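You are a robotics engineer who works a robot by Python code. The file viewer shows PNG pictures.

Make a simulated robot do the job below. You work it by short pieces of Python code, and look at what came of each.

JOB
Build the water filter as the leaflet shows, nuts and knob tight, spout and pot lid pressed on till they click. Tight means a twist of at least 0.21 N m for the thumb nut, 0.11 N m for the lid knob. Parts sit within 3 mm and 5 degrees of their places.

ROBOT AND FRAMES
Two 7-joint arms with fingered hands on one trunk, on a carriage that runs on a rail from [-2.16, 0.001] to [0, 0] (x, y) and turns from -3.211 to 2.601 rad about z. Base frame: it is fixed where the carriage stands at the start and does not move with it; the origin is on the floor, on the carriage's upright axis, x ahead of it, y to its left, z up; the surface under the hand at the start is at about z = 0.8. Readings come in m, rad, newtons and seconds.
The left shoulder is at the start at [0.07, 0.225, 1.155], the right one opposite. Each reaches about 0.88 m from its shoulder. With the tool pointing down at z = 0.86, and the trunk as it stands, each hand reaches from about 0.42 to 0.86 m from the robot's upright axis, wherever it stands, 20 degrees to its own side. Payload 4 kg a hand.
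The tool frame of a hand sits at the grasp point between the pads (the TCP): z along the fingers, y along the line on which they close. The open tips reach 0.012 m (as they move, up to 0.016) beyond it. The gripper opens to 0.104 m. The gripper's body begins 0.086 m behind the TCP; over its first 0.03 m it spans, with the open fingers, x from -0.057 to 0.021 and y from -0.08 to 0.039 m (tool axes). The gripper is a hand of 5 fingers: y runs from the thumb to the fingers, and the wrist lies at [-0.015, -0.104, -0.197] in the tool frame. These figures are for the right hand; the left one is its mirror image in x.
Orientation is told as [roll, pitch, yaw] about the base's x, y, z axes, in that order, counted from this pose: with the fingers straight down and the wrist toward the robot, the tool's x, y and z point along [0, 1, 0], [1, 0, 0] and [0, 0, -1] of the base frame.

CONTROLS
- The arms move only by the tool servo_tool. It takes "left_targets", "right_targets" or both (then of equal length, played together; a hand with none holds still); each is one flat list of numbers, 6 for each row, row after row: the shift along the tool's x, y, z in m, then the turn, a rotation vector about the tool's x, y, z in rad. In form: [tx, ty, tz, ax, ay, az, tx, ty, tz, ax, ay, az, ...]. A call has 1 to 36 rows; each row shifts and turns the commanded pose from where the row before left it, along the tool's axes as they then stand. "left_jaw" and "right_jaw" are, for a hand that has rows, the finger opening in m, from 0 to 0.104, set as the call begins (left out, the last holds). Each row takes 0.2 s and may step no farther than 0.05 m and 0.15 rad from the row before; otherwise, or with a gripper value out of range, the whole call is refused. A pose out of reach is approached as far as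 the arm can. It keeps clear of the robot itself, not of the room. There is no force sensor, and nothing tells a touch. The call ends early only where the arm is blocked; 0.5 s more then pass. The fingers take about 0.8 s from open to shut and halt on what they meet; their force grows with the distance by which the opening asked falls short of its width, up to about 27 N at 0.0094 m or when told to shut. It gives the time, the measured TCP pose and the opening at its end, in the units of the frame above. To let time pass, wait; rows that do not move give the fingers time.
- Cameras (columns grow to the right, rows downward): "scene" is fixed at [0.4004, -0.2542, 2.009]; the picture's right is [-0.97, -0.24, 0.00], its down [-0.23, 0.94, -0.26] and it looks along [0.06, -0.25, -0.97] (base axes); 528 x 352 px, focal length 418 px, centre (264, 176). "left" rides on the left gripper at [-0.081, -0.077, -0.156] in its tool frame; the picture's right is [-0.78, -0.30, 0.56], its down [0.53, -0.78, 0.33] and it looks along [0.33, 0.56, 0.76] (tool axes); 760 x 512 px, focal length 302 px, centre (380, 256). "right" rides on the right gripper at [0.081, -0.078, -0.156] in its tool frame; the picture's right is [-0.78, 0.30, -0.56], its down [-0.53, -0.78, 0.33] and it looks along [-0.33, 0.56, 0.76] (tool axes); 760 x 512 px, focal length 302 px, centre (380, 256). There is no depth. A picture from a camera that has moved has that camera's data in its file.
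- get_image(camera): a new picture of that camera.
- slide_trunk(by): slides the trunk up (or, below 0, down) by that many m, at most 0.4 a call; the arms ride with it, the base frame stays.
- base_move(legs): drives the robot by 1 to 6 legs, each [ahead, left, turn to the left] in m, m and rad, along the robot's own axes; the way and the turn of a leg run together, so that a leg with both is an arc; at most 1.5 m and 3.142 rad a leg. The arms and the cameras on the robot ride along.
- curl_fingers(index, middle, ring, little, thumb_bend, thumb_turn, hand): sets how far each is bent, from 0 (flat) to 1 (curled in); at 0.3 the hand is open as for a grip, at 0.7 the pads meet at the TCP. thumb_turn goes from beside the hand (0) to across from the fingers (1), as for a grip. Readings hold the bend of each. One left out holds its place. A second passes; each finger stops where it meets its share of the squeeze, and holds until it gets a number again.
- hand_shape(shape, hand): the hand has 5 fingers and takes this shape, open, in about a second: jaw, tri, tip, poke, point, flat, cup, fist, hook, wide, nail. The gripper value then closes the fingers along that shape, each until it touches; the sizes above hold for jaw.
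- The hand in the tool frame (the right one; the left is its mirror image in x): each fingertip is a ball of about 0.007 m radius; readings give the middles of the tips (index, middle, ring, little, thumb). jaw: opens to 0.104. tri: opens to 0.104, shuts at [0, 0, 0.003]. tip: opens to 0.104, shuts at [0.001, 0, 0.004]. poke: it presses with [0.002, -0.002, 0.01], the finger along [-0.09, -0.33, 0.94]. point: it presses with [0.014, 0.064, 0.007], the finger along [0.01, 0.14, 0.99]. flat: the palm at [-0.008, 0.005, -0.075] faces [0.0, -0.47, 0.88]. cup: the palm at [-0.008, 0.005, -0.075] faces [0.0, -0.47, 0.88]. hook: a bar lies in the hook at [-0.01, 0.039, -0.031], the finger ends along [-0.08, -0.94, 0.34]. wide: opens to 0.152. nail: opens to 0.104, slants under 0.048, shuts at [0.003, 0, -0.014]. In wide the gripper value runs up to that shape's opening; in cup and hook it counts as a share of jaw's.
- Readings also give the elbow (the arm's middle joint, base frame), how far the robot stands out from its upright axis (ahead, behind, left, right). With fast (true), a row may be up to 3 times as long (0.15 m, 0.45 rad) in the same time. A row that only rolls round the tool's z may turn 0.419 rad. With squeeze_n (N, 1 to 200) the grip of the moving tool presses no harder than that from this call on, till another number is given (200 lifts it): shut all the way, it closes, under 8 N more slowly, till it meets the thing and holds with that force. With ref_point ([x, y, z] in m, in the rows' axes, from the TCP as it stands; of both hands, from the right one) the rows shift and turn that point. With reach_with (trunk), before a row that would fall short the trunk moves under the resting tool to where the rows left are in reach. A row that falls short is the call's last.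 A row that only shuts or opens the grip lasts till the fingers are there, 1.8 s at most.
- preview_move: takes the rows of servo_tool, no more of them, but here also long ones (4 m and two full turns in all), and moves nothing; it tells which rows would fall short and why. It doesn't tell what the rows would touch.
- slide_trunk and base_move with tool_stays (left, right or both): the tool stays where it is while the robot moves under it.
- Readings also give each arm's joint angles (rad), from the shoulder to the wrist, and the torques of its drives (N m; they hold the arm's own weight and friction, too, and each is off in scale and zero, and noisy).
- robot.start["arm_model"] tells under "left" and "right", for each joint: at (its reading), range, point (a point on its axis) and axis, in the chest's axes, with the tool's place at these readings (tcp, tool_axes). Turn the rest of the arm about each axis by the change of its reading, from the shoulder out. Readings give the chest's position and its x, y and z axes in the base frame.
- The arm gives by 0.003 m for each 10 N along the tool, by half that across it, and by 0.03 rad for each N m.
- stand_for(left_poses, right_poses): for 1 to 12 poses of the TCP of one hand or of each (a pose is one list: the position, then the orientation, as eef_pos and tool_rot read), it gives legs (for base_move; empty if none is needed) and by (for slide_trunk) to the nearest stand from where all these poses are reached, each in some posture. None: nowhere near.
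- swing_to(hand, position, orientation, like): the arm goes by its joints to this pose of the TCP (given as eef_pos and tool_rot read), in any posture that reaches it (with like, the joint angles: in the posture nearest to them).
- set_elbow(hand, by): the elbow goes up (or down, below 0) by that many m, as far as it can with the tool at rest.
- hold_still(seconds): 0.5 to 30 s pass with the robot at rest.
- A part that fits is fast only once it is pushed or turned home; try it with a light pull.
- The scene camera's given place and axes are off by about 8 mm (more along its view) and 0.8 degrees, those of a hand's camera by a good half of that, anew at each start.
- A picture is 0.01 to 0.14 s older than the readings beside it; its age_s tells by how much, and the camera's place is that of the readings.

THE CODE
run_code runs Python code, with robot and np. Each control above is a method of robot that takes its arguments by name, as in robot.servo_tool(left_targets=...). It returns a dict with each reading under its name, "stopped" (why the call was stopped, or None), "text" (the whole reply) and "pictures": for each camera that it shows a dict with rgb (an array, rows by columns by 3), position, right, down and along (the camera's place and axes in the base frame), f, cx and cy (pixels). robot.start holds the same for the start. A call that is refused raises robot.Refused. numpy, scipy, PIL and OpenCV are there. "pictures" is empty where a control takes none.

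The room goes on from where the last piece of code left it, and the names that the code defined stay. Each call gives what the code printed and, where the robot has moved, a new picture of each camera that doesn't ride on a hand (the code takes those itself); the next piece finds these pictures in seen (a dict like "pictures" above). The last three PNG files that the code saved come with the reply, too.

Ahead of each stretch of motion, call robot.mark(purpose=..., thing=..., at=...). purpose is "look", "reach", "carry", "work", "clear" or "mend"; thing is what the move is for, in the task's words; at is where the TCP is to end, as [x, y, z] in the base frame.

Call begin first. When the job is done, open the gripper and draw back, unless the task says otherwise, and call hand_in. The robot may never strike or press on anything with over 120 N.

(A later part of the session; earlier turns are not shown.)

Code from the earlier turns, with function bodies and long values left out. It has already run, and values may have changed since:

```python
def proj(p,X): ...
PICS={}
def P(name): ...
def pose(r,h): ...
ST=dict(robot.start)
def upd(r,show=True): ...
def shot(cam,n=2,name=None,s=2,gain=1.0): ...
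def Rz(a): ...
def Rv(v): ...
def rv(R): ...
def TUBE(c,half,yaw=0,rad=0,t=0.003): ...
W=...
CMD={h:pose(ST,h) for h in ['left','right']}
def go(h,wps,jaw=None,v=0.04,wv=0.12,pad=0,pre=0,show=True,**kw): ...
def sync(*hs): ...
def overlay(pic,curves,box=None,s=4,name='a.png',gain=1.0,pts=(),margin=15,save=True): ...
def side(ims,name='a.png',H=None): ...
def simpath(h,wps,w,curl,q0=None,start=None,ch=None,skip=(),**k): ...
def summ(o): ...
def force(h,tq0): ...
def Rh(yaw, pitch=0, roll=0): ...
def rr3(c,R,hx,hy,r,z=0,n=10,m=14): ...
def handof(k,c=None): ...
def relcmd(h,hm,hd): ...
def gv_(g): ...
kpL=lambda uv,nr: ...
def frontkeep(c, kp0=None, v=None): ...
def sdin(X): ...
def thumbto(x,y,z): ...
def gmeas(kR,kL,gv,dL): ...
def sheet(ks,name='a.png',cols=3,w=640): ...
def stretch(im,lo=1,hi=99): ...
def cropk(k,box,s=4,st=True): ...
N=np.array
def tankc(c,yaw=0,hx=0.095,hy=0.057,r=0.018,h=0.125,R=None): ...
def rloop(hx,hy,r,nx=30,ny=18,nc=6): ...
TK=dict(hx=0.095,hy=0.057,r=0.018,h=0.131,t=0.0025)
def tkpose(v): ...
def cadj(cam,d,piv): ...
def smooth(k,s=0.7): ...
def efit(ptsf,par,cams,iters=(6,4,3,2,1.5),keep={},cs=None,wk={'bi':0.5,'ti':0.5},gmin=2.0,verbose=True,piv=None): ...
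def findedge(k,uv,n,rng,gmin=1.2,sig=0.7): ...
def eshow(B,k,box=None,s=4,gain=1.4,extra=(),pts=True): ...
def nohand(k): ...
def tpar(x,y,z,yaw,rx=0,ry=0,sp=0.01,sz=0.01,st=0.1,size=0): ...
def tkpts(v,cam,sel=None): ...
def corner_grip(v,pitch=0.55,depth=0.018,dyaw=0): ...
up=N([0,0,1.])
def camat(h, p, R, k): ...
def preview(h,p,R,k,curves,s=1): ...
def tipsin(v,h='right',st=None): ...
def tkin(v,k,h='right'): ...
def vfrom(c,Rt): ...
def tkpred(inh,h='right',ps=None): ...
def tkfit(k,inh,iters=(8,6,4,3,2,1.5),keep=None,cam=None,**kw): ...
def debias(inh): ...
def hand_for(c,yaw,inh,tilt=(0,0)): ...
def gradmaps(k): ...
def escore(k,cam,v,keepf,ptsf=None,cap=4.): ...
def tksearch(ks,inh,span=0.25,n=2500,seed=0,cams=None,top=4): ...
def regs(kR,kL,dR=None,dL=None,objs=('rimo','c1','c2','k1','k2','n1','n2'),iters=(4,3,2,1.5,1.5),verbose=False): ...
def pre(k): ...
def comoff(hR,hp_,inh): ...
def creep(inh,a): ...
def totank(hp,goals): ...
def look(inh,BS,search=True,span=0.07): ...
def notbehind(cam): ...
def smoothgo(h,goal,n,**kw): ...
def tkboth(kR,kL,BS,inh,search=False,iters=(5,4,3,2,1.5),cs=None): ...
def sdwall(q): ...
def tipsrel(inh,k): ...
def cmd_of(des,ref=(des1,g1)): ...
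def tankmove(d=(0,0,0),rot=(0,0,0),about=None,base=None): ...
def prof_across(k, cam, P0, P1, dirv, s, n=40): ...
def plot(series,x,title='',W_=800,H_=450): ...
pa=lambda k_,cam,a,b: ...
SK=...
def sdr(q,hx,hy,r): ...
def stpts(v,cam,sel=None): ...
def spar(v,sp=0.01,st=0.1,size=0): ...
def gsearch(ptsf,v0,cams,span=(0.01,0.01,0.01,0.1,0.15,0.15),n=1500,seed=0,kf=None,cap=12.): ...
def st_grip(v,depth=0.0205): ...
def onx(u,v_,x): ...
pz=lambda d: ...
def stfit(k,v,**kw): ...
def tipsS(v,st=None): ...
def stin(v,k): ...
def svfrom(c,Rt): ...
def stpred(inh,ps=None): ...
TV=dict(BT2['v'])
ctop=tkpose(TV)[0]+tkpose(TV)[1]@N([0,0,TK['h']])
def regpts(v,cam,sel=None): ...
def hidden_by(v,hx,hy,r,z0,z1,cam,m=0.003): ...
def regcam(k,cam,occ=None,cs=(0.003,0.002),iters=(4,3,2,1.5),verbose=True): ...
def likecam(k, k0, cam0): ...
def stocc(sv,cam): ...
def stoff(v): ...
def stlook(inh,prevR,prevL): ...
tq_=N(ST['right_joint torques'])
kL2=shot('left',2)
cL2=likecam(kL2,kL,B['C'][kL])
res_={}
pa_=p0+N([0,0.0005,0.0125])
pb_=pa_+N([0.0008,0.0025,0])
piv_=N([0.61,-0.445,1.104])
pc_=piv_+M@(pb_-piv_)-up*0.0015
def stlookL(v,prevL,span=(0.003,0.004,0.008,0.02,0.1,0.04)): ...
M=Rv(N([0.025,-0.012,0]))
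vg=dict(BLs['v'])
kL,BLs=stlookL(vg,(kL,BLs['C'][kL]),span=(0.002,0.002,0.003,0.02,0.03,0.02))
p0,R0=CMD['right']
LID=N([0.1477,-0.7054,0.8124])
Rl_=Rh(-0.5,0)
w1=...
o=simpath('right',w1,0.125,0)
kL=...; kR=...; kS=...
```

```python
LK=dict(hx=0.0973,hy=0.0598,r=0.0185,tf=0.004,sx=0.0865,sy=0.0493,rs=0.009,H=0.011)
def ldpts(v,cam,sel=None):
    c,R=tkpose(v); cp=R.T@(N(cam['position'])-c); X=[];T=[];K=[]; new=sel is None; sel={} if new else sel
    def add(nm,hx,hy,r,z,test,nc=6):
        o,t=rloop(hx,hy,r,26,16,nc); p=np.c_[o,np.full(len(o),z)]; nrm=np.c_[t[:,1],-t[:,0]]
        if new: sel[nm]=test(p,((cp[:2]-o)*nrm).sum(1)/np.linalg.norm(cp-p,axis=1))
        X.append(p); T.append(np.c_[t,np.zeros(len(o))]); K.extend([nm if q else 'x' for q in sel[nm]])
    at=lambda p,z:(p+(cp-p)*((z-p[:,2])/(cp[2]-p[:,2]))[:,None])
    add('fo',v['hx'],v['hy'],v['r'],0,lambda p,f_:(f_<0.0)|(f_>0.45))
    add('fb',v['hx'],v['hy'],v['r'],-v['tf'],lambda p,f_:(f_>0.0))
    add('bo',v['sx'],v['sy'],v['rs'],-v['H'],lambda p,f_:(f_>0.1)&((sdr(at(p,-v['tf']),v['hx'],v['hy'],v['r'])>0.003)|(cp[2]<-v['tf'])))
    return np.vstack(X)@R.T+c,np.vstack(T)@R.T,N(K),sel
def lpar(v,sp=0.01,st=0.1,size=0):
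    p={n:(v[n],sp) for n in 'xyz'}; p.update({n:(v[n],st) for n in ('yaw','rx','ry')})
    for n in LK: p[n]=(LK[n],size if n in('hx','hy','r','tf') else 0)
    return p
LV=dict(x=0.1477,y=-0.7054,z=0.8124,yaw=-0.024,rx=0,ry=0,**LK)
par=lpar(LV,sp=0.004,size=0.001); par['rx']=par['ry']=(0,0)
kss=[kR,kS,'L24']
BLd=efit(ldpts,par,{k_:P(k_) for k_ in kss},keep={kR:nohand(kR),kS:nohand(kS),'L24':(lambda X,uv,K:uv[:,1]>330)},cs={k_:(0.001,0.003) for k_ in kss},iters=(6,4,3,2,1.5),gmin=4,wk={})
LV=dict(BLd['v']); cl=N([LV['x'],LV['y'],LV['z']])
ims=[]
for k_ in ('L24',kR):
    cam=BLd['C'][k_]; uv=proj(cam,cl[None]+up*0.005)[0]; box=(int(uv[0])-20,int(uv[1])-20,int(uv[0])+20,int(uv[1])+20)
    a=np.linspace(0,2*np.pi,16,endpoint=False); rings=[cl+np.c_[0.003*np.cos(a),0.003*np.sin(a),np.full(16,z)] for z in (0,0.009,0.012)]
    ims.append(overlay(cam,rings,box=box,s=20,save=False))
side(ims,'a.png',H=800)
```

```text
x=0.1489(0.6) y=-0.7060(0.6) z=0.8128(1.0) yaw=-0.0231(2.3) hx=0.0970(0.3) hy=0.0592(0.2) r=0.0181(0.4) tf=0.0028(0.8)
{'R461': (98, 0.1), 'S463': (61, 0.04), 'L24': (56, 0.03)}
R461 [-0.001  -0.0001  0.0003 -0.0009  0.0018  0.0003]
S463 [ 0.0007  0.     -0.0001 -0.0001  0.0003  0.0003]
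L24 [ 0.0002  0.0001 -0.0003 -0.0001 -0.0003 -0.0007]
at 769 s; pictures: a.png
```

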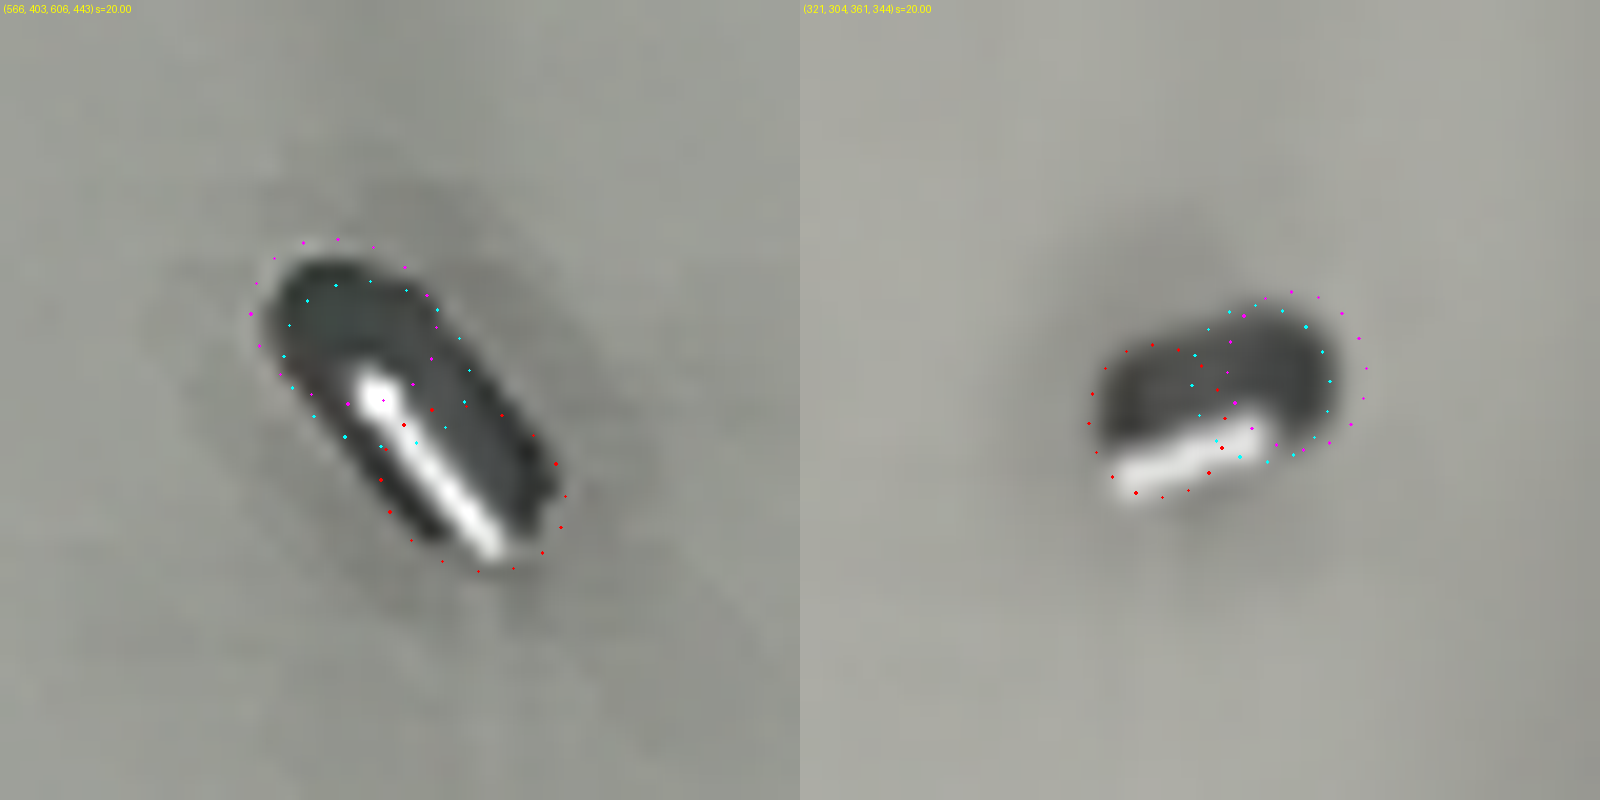

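```python
LK.update(hx=0.097,hy=0.0594,r=0.0182,tf=0.004)
sync('right')
st_=N([0.1499,-0.7059,0.8125]); off=Rl_@N([0.0005,0,0])
tqL=N(ST['right_joint torques'])
r=go('right',[(st_-off+up*0.035,Rl_,0.012),(st_-off+up*0.0135,Rl_,0.007)],jaw=0.018,pad=1)
print(np.round(N(ST['right_fingertips']).reshape(5,3)[[0,4]],4))
kR=shot('right',3)
def ldfit(k,v,st=0.05,sp=0.006,cam=None,**kw):
    return efit(ldpts,lpar({**v,**LK},sp=sp,st=st),{k:cam or P(k)},keep={k:nohand(k)},gmin=4,wk={},**{'iters':(6,4,3,2,1.5),**kw})
par=lpar({**LV,**LK},sp=0.004,st=0.003); par['yaw']=(LV['yaw'],0.02)
B=efit(ldpts,par,{kR:P(kR)},keep={kR:nohand(kR)},gmin=4,wk={}); IL0=tkin(B['v'],kR); print('lid centre in hand',np.round(IL0[0],4))
def studview(k,v,cam=None,s=16,half=32):
    cam=cam or P(k); c,Rt=tkpose(v); uv=proj(cam,(c+Rt[:,2]*0.007)[None])[0]; box=(int(uv[0])-half,int(uv[1])-half,int(uv[0])+half,int(uv[1])+half)
    a=np.linspace(0,2*np.pi,16,endpoint=False); rings=[c+np.c_[0.003*np.cos(a),0.003*np.sin(a),np.full(16,z)]@Rt.T for z in (0,0.011)]
    p,R=handof(k,cam); ft=N(PICS[k]['st']['right_fingertips']).reshape(5,3)[[0,4]]@R.T+p
    for q in ft:
        d=q-N(cam['position']); d/=np.linalg.norm(d); e1=np.cross(d,up); e1/=np.linalg.norm(e1); e2=np.cross(d,e1); b=np.linspace(0,2*np.pi,30); rings.append(q+0.007*(np.outer(np.cos(b),e1)+np.outer(np.sin(b),e2)))
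    return overlay(cam,rings,box=box,s=s,save=False,gain=1.3)
studview(kR,B['v'],half=42,s=12).save('a.png')
```

```text
right t 771.0 pos [ 0.1503 -0.7073  0.8258] err mm [ 0.6 -1.  -0.2] rot err [-0.     0.004 -0.005] w 0.0166 
  q [0.668, 1.552, -1.197, 1.623, 1.391, -0.405, 0.187] el [-0.196, -0.5391, 1.1854] chest z 1.1994 
  tq [7.16, 13.32, 6.2, 0.84, -0.04, 0.9, 0.06]
[[ 0.0006  0.0089  0.003 ]
 [ 0.0008 -0.0128  0.0019]]
pic R464
x=0.1472(0.2) y=-0.7058(0.1) z=0.8133(0.2) yaw=-0.0223(1.6) rx=0.0019(2.4) ry=0.0009(2.9)
{'R464': (59, 0.14)}
lid centre in hand [-0.0002 -0.0034  0.0125]
at 771 s; pictures: scene, a.png
```

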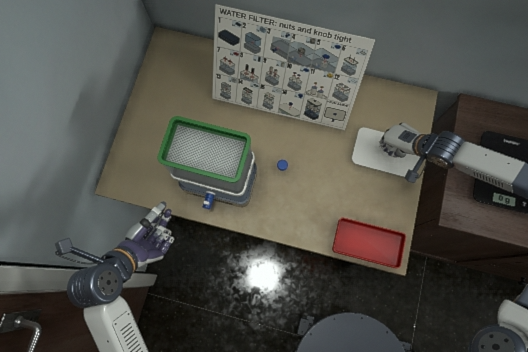

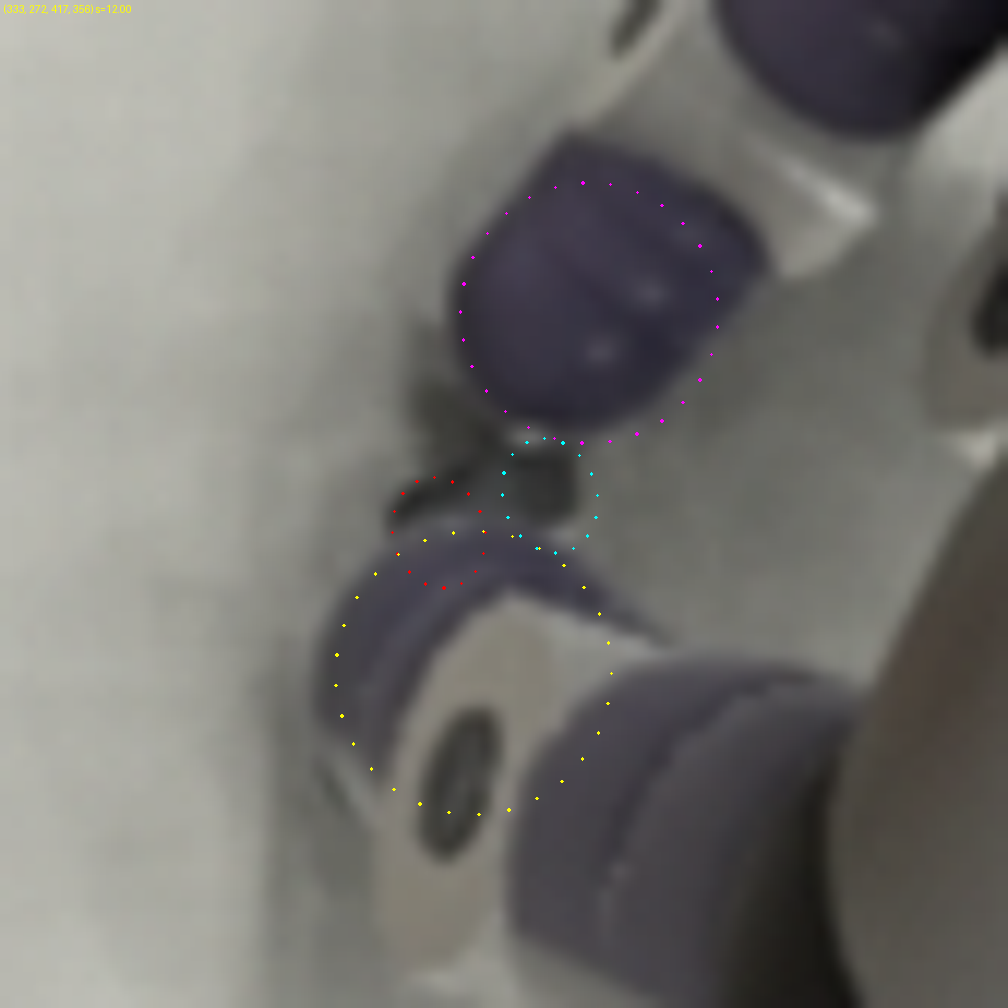

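```python
seen_=set()
for k_,p_ in PICS.items():
    st=p_['st']
    for h_ in ('left','right'):
        if st.get(h_+'_shape')=='tip':
            ft=N(st[h_+'_fingertips']).reshape(5,3); key=(h_,round(st[h_+'_gripper_width'],3))
            if key not in seen_: seen_.add(key); print(k_,h_,st[h_+'_gripper_width'],np.round(ft[[0,4]].ravel(),4),st[h_+'_bend'])
print(force('right',tqL))
print(ST['text'][:1500])
```

```text
Traceback (most recent call last):
  File "code432", line 4, in <module>
    st=p_['st']
       ~~^^^^^^
KeyError: 'st'
at 771 s; pictures: none, as the robot has not moved
```

```python
seen_=set()
for k_,p_ in PICS.items():
    st=p_.get('st') or {}
    for h_ in ('left','right'):
        if st.get(h_+'_shape')=='tip':
            ft=N(st[h_+'_fingertips']).reshape(5,3); key=(h_,round(st[h_+'_gripper_width'],3))
            if key not in seen_: seen_.add(key); print(k_,h_,st[h_+'_gripper_width'],np.round(ft[[0,4]].ravel(),4),st[h_+'_bend'])
print(force('right',tqL))
print(ST['text'][:1500])
```

```text
L62 left 0.037 [-0.0008  0.0266  0.003  -0.0008 -0.0266  0.0026] [0.55, 0.93, 0.95, 0.96, 0.56, 1.0]
L63 left 0.015 [-0.0002  0.014   0.0043 -0.0002 -0.0157  0.0026] [0.64, 0.96, 0.98, 0.99, 0.64, 1.0]
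S65 left 0.0142 [-0.0002  0.014   0.0043 -0.0008 -0.0162  0.0025] [0.64, 1.0, 1.0, 1.0, 0.64, 1.0]
L74 left 0.0417 [ 0.0004  0.0278  0.0053 -0.0004 -0.0287  0.0022] [0.53, 0.93, 0.95, 0.96, 0.54, 1.0]
L98 left 0.0653 [-0.0001  0.0379  0.0043  0.0003 -0.0398  0.003 ] [0.45, 0.93, 0.95, 0.96, 0.44, 1.0]
L100 left 0.0608 [ 0.      0.0374  0.0038  0.0001 -0.0376  0.0027] [0.47, 0.93, 0.95, 0.96, 0.46, 1.0]
L101 left 0.0453 [ 0.0002  0.0294  0.0044  0.     -0.0318  0.0034] [0.53, 1.0, 1.0, 1.0, 0.52, 1.0]
L103 left 0.0456 [ 0.0002  0.0294  0.0044  0.     -0.0318  0.0034] [0.53, 1.0, 1.0, 1.0, 0.52, 1.0]
L108 left 0.0601 [ 0.0005  0.037   0.0053  0.     -0.0382  0.003 ] [0.46, 0.93, 0.95, 0.96, 0.47, 1.0]
L120 left 0.0963 [-0.0006  0.0589  0.0019 -0.0005 -0.06    0.0018] [0.31, 0.93, 0.95, 0.96, 0.3, 0.97]
L121 left 0.0891 [-0.0013  0.0521  0.003   0.0004 -0.0557  0.0037] [0.36, 0.96, 0.98, 0.99, 0.34, 0.98]
R461 right 0.1031 [ 0.      0.0584  0.0025  0.0002 -0.0599  0.0007] [0.3, 0.91, 0.92, 0.92, 0.26, 0.97]
R464 right 0.0166 [ 0.0006  0.0089  0.003   0.0008 -0.0128  0.0019] [0.69, 0.94, 0.96, 0.97, 0.63, 1.0]
[ 1.6834 -1.6154 -2.5513]
time_s: 0.0
left_eef_pos: [0.6157, -0.0983, 1.2262]
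left_tool_rot: [0.001, 0.0, 0.001]
left_gripper_width: 0.1035
left_shape: jaw
left_bend: [0.3, 0.3, 0.3, 0.3, 0.3, 0.97]
left_fingertips: [[-0.006, 0.0579, 0.0029], [0.0112, 0.0584, 0.0043], [0.0279, 0.0599, -0.0009], [0.0434, 0.0577, -0.0206], [-0.0003, -0.0582, 0.0024]]
left_joint angles: [1.756, -0.209, -0.833, 0.969, 0.682, -1.881, 0.846]
left_joint torques: [17.35, 1.11, 3.66, 1.73, -0.57, 0.46, -0.02]
left_elbow: [0.3934, 0.1378, 1.2279]
right_eef_pos: [0.361, -0.4495, 1.0972]
right_tool_rot: [-0.001, 0.0, 0.0]
right_gripper_width: 0.1038
right_shape: jaw
right_bend: [0.3, 0.3, 0.3, 0.3, 0.3, 0.97]
right_fingertips: [[0.0057, 0.0581, 0.0035], [-0.0113, 0.0587, 0.0032], [-0.0278, 0.0591, 0.0001], [-0.043, 0.0568, -0.019], [0.0001, -0.059, 0.0023]]
right_joint angles: [-0.019, 1.183, 0.885, 2.203, 1.424, -1.892, 0.333]
right_joint torques: [4.69, 13.77, 3.71, 0.35, -0.19, 0.91, 0.02]
right_elbow: [0.0807, -0.5453, 1.0418]
trunk travel left (down, up): [-0.65, 0.29]
robot x, y, heading: [-0.0008, 0.0013, -0.004]
stands out: [0.693, 2.38, 0.29, 0.615]
chest position: [-0.0011, 0.0009, 1.1545]
chest axes: [[1.0, 0.0, 0.0], [0.0, 1.0, 0.0], [0.0, 0.0, 1.0]]
at 771 s; pictures: none, as the robot has not moved
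```

```python
k2=shot('right',4)
rr_=robot.get_image(camera='right'); print([k for k in rr_.keys()]); print(rr_.get('text','')[:600])
side([studview('R464',B['v'],half=42,s=10),studview(k2,B['v'],half=42,s=10)],'a.png',H=840)
cropk(k2,(320,220,500,400),6,st=True).save('b.png')
print({k:ST[k] for k in ('stopped','cut short','right_bend','right_fingertips','right_gripper_width','time_s')})
```

```text
pic R465
['stopped', 'text', 'taken', 'pictures']
taken
{'stopped': None, 'cut short': 'leg 1', 'right_bend': [0.69, 0.94, 0.96, 0.97, 0.63, 1.0], 'right_fingertips': [[0.0006, 0.0089, 0.003], [-0.0092, -0.0041, -0.0486], [-0.0256, -0.0072, -0.0558], [-0.0371, -0.0074, -0.0624], [0.0008, -0.0128, 0.0019]], 'right_gripper_width': 0.0166, 'time_s': 771.0}
at 771 s; pictures: a.png, b.png
```

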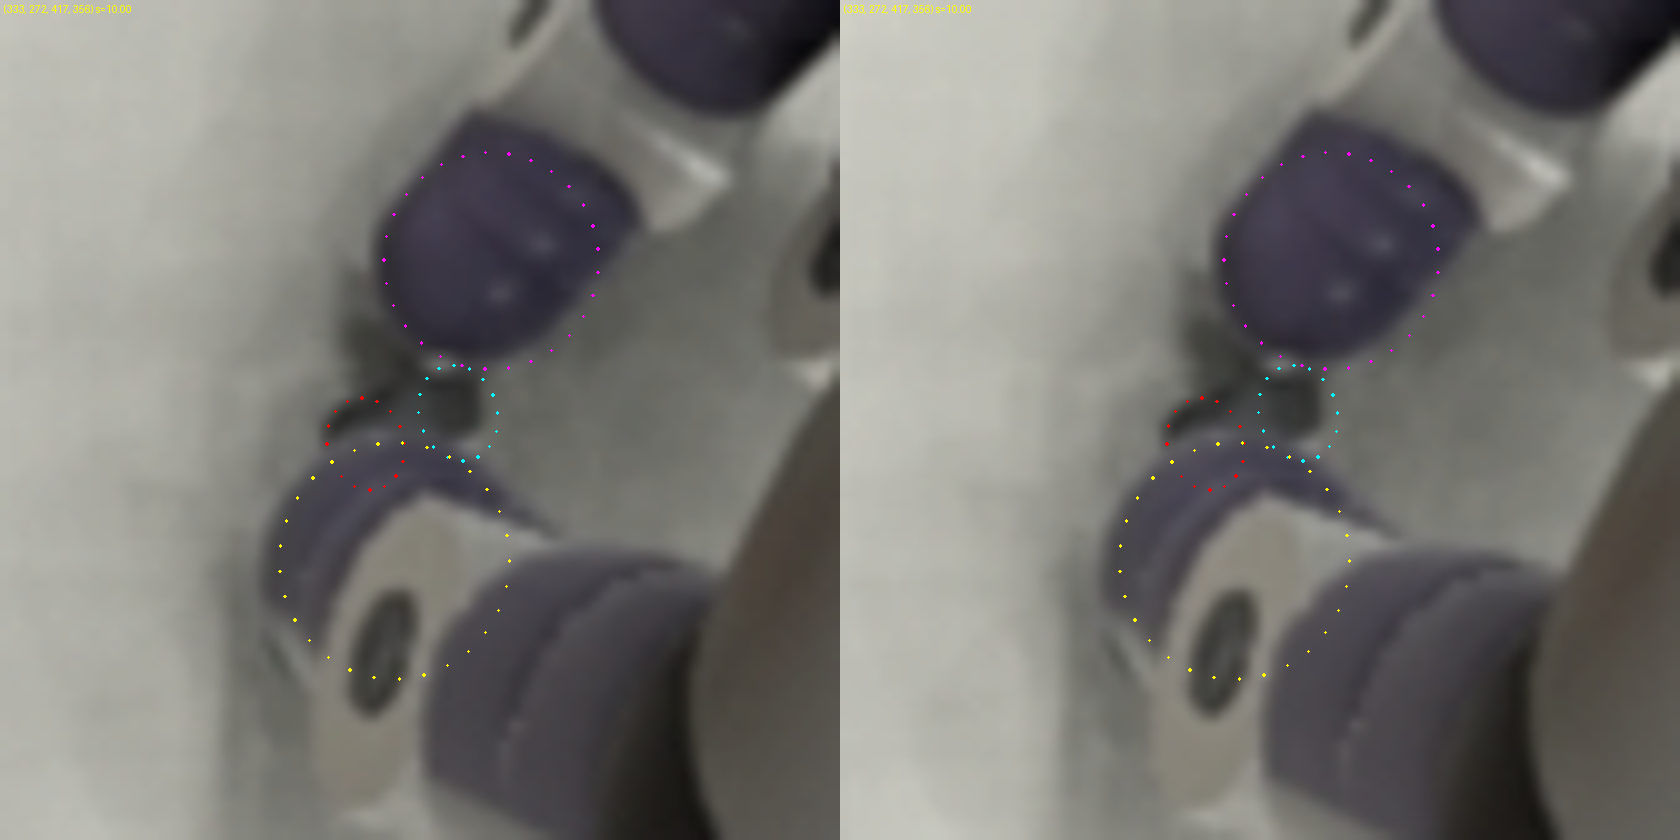

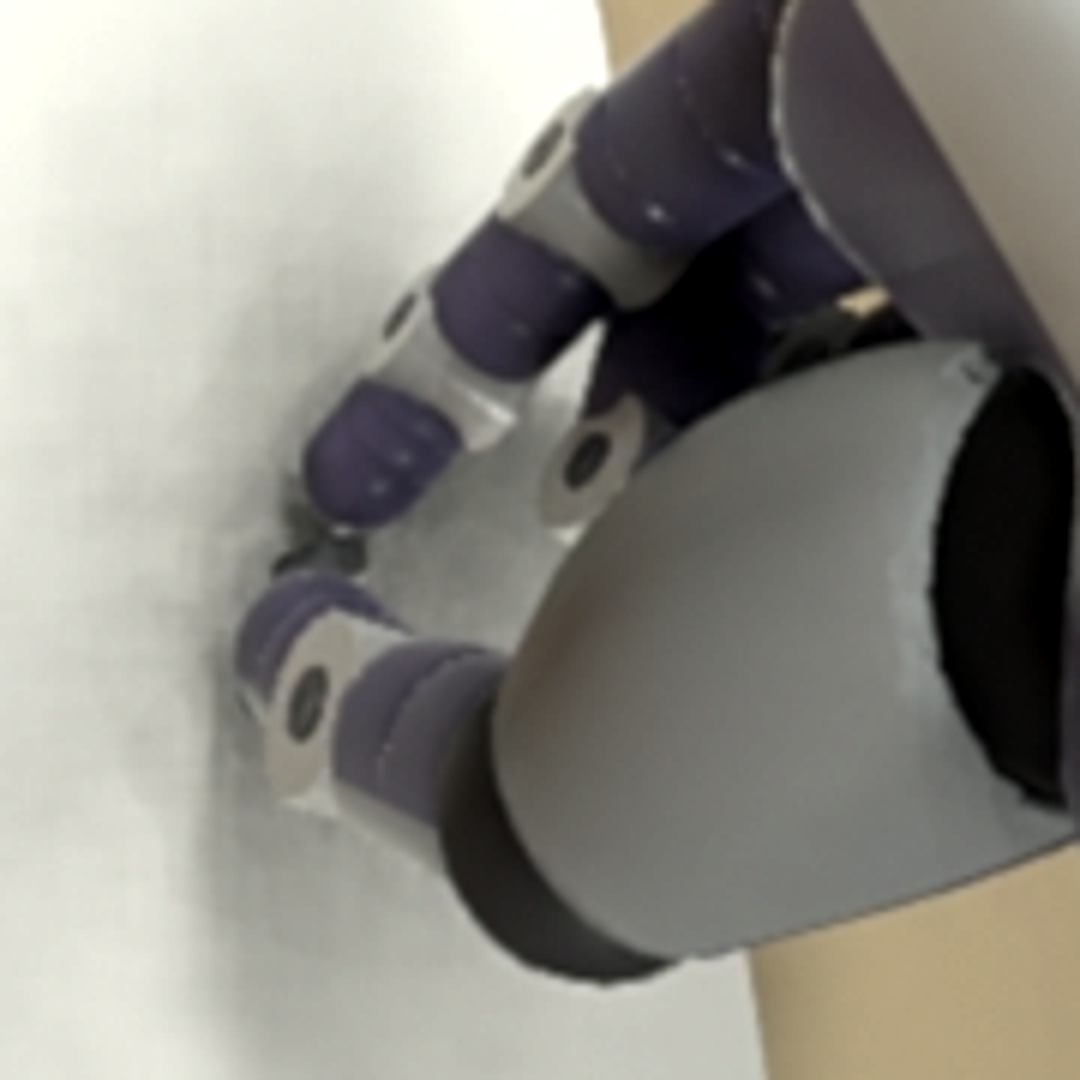

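```python
kS2=shot('scene',4)
for k_ in ('S460',kS,kS2):
    par=lpar({**LV,**LK},sp=0.004,st=0); par['yaw']=(LV['yaw'],0.02); par['z']=(0.8128,0)
    efit(ldpts,par,{k_:P(k_)},keep={k_:nohand(k_)},gmin=6,wk={},iters=(2,1.5))
# all right-hand readings of w against tip gap, to see how they relate
rows=[]
for k_,p_ in PICS.items():
    st=p_.get('st') or {}
    if st.get('right_shape') in ('tri','nail','tip'):
        ft=N(st['right_fingertips']).reshape(5,3); g=ft[0,1]-ft[4,1]-0.014; rows.append((st['right_shape'],st['right_gripper_width'],round(float(g),4)))
print(sorted(set(rows))[::3])
```

```text
pic S466
x=0.1482(0.3) y=-0.7058(0.3) yaw=-0.0236(5.4)
{'S460': (80, 0.06)}
x=0.1479(0.4) y=-0.7065(0.3) yaw=-0.0225(5.8)
{'S463': (61, 0.07)}
x=0.1463(0.4) y=-0.7057(0.4) yaw=-0.0209(7.7)
{'S466': (56, 0.09)}
[('nail', 0.0, -0.0038), ('nail', 0.0033, 0.0054), ('nail', 0.0196, 0.0219), ('nail', 0.0441, 0.0462), ('nail', 0.0468, 0.0477), ('nail', 0.048, 0.0471), ('nail', 0.058, 0.0583), ('nail', 0.0985, 0.1036), ('tip', 0.1031, 0.1043), ('tri', 0.0043, -0.0024), ('tri', 0.0082, 0.0054), ('tri', 0.01, 0.0061), ('tri', 0.0114, 0.0144), ('tri', 0.0124, 0.0145), ('tri', 0.0182, 0.0181), ('tri', 0.0192, 0.0189), ('tri', 0.0194, 0.0214), ('tri', 0.0197, 0.0224), ('tri', 0.0202, 0.0209), ('tri', 0.0204, 0.0224), ('tri', 0.0211, 0.0225), ('tri', 0.0215, 0.0225), ('tri', 0.0218, 0.0229), ('tri', 0.022, 0.0196), ('tri', 0.0221, 0.0224), ('tri', 0.0226, 0.0196), ('tri', 0.0231, 0.0225), ('tri', 0.0235, 0.022), ('tri', 0.0236, 0.0258), ('tri', 0.0237, 0.0258), ('tri', 0.0243, 0.0248), ('tri', 0.0249, 0.0258), ('tri', 0.0345, 0.0369), ('tri', 0.0368, 0.0383), ('tri', 0.0395, 0.0412), ('tri', 0.0403, 0.0408), ('tri', 0.0406, 0.041), ('tri', 0.0408, 0.0441), ('tri', 0.0417, 0.0465), ('tri',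 0.042, 0.0455), ('tri', 0.0427, 0.042), ('tri', 0.0439, 0.0466), ('tri', 0.0453, 0.0488), ('tri', 0.047, 0.0489), ('tri', 0.0504, 0.0511), ('tri', 0.069, 0.0688), ('tri', 0.0705, 0.0714), ('tri', 0.0717, 0.0728), ('tri', 0.1022, 0.1023)]
at 771 s; pictures: none, as the robot has not moved
```

```python
p0,R0=CMD['right']
r=go('right',[(p0-R0[:,1]*0.001,R0)],jaw=0.0,pad=5,squeeze_n=7)
print(np.round(N(ST['right_fingertips']).reshape(5,3)[[0,4]],4))
kA=shot('right',3)
BA=ldfit(kA,B['v'],st=0.005); ILA=tkin(BA['v'],kA); print('lid centre in hand',np.round(ILA[0],4))
robot.mark(purpose='carry',thing='lid',at=[0.609,-0.501,1.124])
p0,R0=CMD['right']
r=go('right',[(p0+up*0.012,R0,0.004)],pad=1)
print(np.round(N(ST['right_fingertips']).reshape(5,3)[[0,4]],4))
kB=shot('right',3)
def ldpred(inh,k):
    p,R=pose(PICS[k]['st'],'right'); v=vfrom(p+R@inh[0],R@inh[1]); v.update(LK); return v
def ldtrack(k,inh,span=(0.003,0.003,0.008,0.06,0.1,0.1),n=700):
    v1=gsearch(ldpts,ldpred(inh,k),{k:P(k)},span=span,n=n); B=ldfit(k,v1,iters=(3,2,1.5)); I_=tkin(B['v'],k)
    print('lid centre in hand',np.round(I_[0],4),'rot',np.round(rv(I_[1]@IL0[1].T),3)); return B,I_
BB,ILB=ldtrack(kB,ILA)
side([studview(kA,BA['v'],half=36,s=12),studview(kB,BB['v'],half=36,s=12)],'a.png',H=860)
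eshow(BB,kB,s=2.5).save('b.png')
```

```text
right t 773.1 pos [ 0.1491 -0.7079  0.8241] err mm [ 0.3 -2.  -1.9] rot err [-0.     0.004 -0.005] w 0.0015 
  q [0.668, 1.553, -1.199, 1.623, 1.395, -0.403, 0.183] el [-0.1927, -0.5387, 1.1842] chest z 1.1994 
  tq [7.55, 12.99, 6.44, 0.42, -0.03, 0.96, 0.03]
[[ 0.0011  0.0064  0.0041]
 [ 0.     -0.0088  0.0027]]
pic R467
x=0.1482(0.2) y=-0.7061(0.1) z=0.8131(0.2) yaw=-0.0236(1.8) rx=0.0034(3.1) ry=0.0017(4.5)
{'R467': (63, 0.13)}
lid centre in hand [ 0.0012 -0.0016  0.011 ]
right t 774.1 pos [ 0.1488 -0.7067  0.8377] err mm [ 0.  -0.8 -0.3] rot err [-0.002  0.005 -0.005] w 0.0015 
  q [0.677, 1.574, -1.185, 1.646, 1.405, -0.426, 0.182] el [-0.197, -0.5385, 1.1918] chest z 1.1994 
  tq [7.5, 13.35, 6.63, 0.27, 0.04, 1.08, -0.01]
[[ 0.0011  0.0064  0.0041]
 [ 0.     -0.0088  0.0027]]
pic R468
[972, 972, 971, 969] [-0.0003 -0.0012 -0.0037 -0.0478  0.0092  0.0373]
x=0.1481(0.2) y=-0.7057(0.1) z=0.8237(0.2) yaw=-0.0753(1.8) rx=0.0261(2.8) ry=0.0472(3.0)
{'R468': (79, 0.16)}
lid centre in hand [ 0.0006 -0.001   0.014 ] rot [0.052 0.004 0.053]
at 774 s; pictures: scene, a.png, b.png
```

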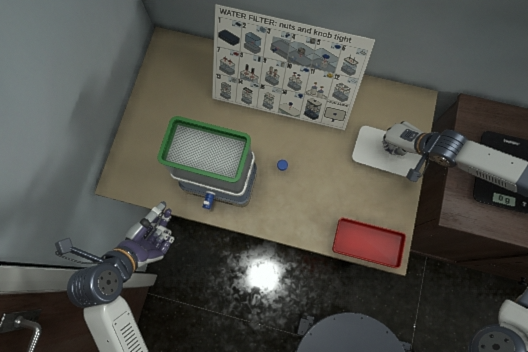

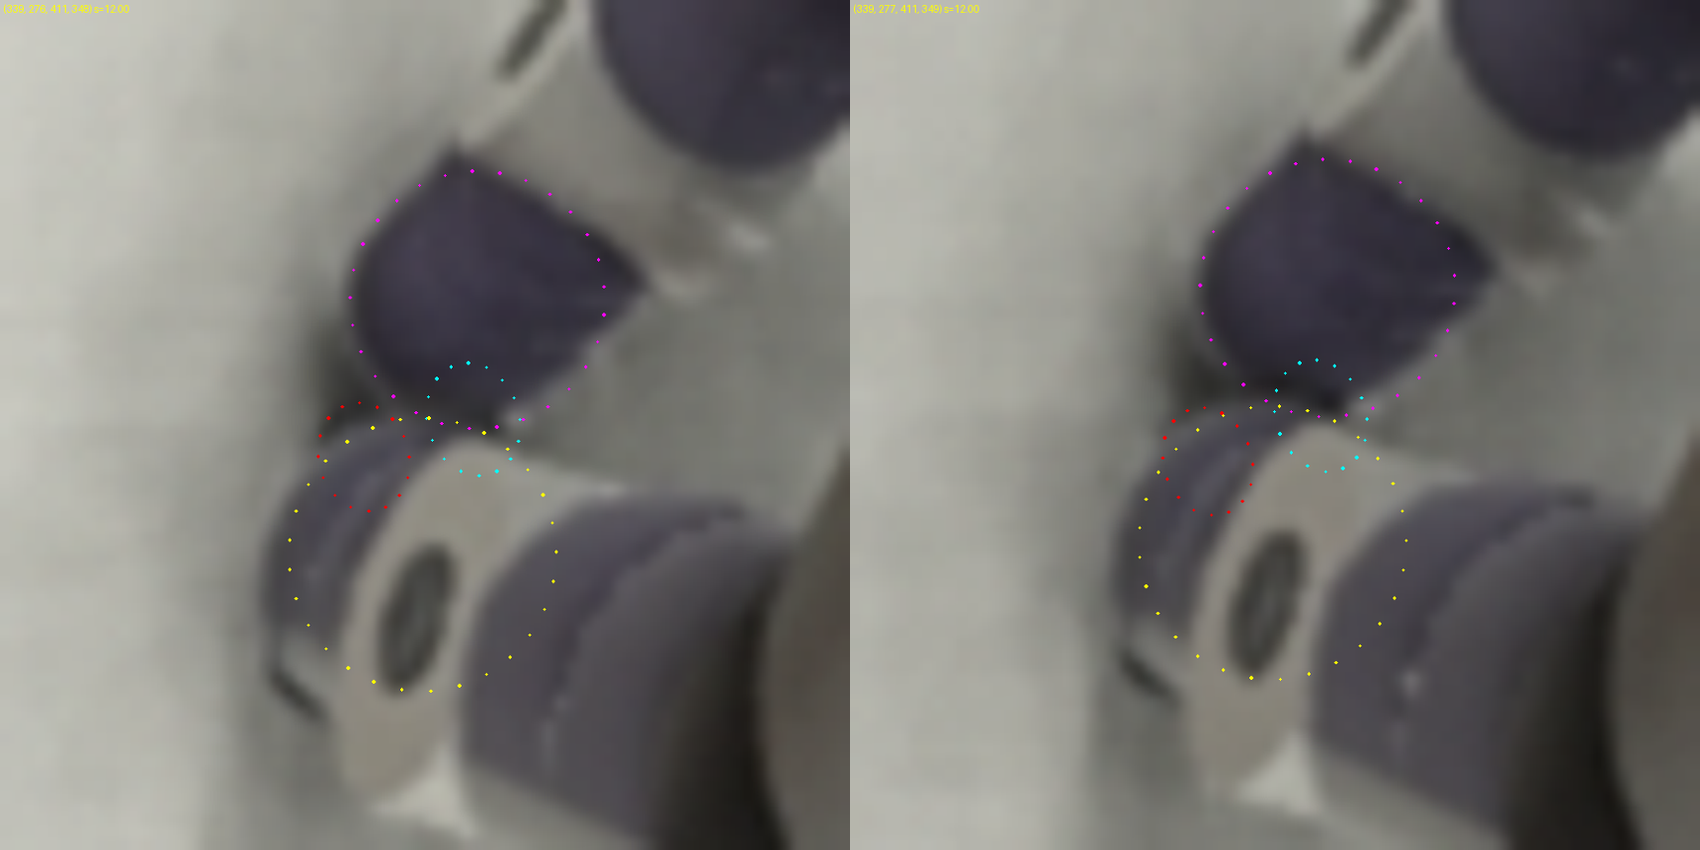

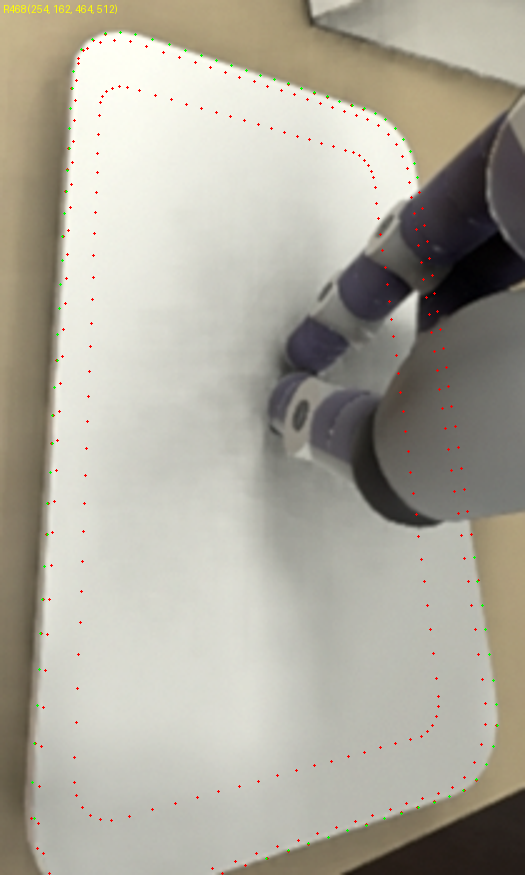

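```python
upd(robot.hold_still(seconds=2.0),False)
print(ST['right_gripper_width'],np.round(N(ST['right_fingertips']).reshape(5,3)[[0,4]],4))
kC=shot('right',3)
BC,ILC=ldtrack(kC,ILB,span=(0.002,0.002,0.012,0.06,0.06,0.06))
side([studview(kB,BB['v'],half=36,s=12),studview(kC,BC['v'],half=36,s=12)],'a.png',H=860)
side([eshow(BA,kA,s=2.5,box=(240,150,480,512)),eshow(BB,kB,s=2.5,box=(240,150,480,512)),eshow(BC,kC,s=2.5,box=(240,150,480,512))],'b.png',H=900)
```

```text
0.0015 [[ 0.0011  0.0064  0.0041]
 [ 0.     -0.0088  0.0027]]
pic R469
[984, 972, 972, 972] [ 0.0015  0.001   0.0003 -0.0122 -0.0043  0.0229]
x=0.1483(0.2) y=-0.7058(0.1) z=0.8233(0.2) yaw=-0.0771(1.9) rx=0.0263(3.0) ry=0.0435(3.1)
{'R469': (78, 0.13)}
lid centre in hand [ 0.0006 -0.0009  0.0142] rot [0.049 0.003 0.055]
at 776 s; pictures: scene, a.png, b.png
```

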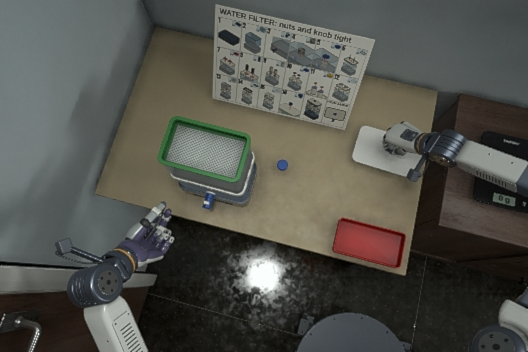

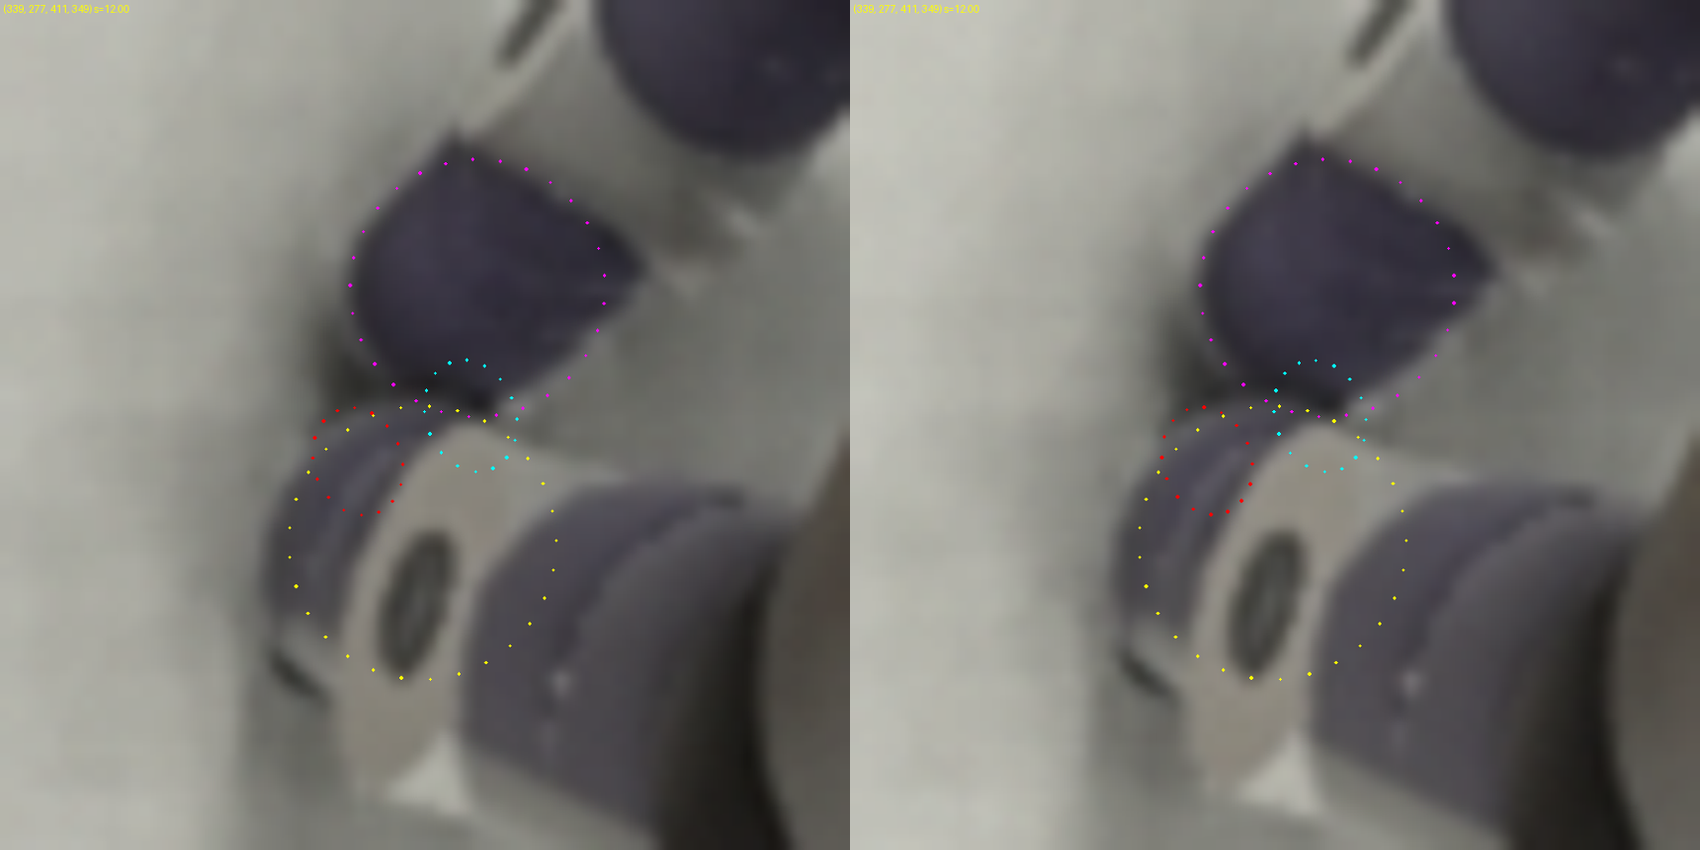

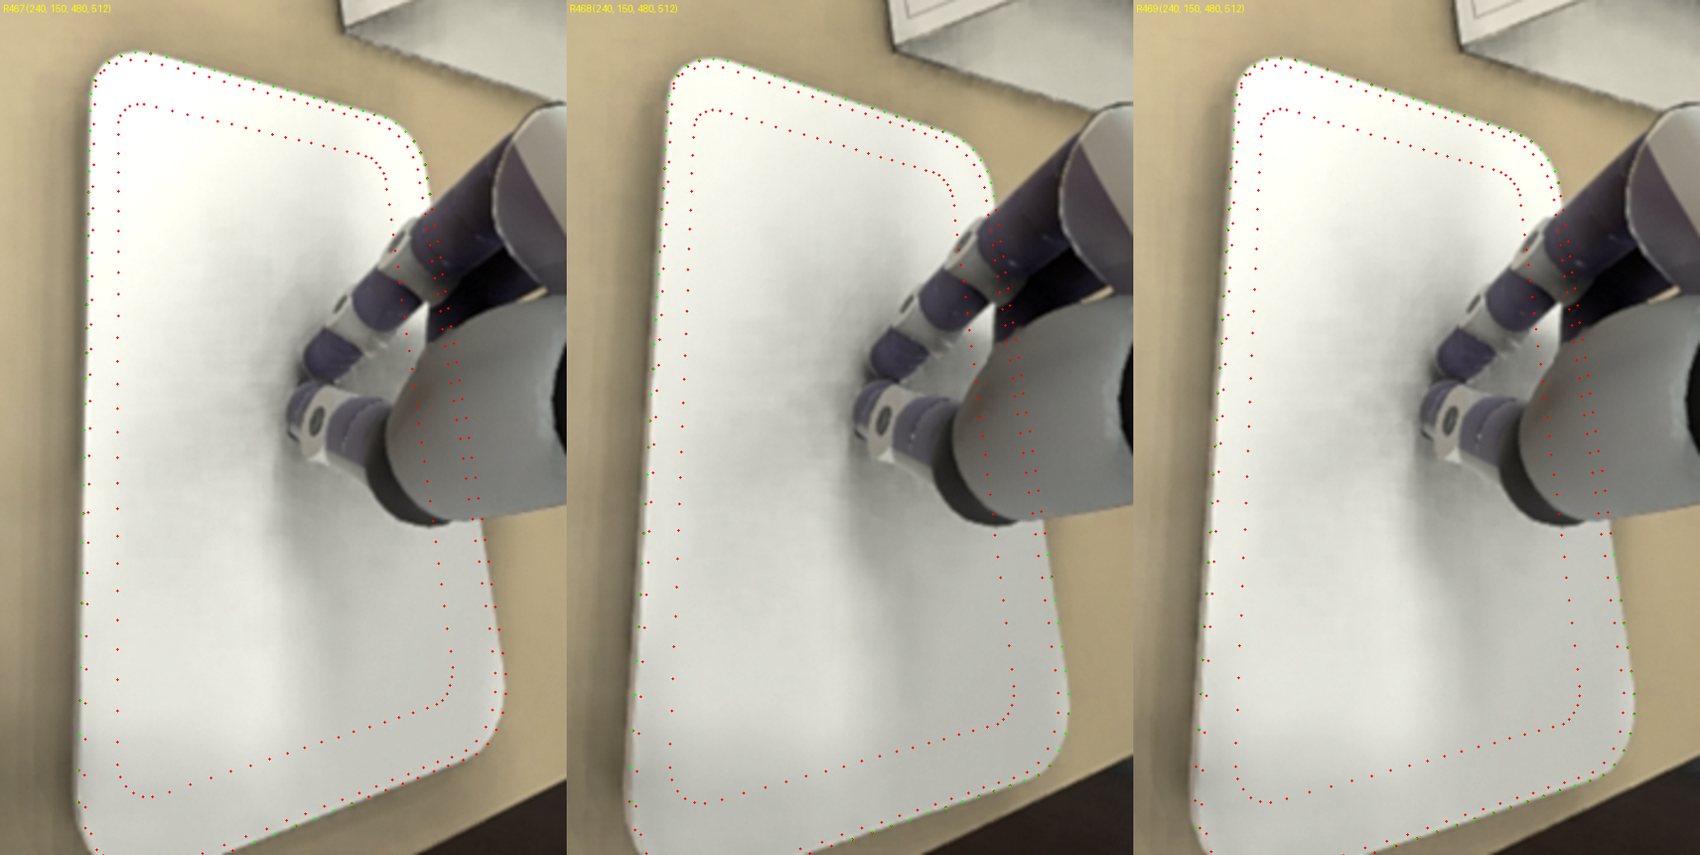

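```python
W.pop('lid',None)
cs_=[([0.149,-0.704,0.842],-0.07,0.012,0.5),([0.16,-0.69,0.90],-0.06,0.028,0),([0.20,-0.65,1.0],-0.045,0.036,0),([0.29,-0.595,1.105],-0.03,0.038,0),([0.40,-0.55,1.152],-0.015,0.038,0),([0.56,-0.51,1.150],-0.009,0.034,0),([0.597,-0.503,1.144],-0.009,0.022,0),([0.6085,-0.502,1.134],-0.009,0.011,0)]
wps=[hand_for(c,y,ILC,(0.026*f_,0.044*f_))+(v_,) for c,y,v_,f_ in cs_]
o=simpath('right',wps,0.0,3); summ(o); print(np.round(o[-1][2],2),len(o))
if max(e[3] for e in o)<0.001:
    r=go('right',wps,pad=0)
    print(np.round(N(ST['right_fingertips']).reshape(5,3)[[0,4]],4))
    kR=shot('right',3,name='r.png',s=2); kL=shot('left',3,name='l.png',s=2); kS=shot('scene',3)
```

```text
n 26 min clear (33, 'index', 'table') maxerr 0.0 max dq 0.15 q4max 1.95 end q [ 1.57  0.27 -0.98  0.89  0.87 -1.39  0.42] el [ 0.21 -0.46  1.21] min el z 1.16
[ 1.57  0.27 -0.98  0.89  0.87 -1.39  0.42] 26
right t 781.9 pos [ 0.6112 -0.5051  1.1457] err mm [ 2.6 -2.6 -2.5] rot err [-0.003  0.003 -0.001] w 0.0019 
  q [1.597, 0.272, -1.035, 0.866, 0.918, -1.365, 0.422] el [0.2072, -0.4545, 1.2142] chest z 1.1949 
  tq [21.84, 1.23, 4.27, 3.58, -0.34, 0.91, 0.1]
[[ 0.0013  0.0064  0.0041]
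 [ 0.     -0.0088  0.0027]]
pic R470
pic L471
pic S472
at 782 s; pictures: scene, r.png, l.png
```

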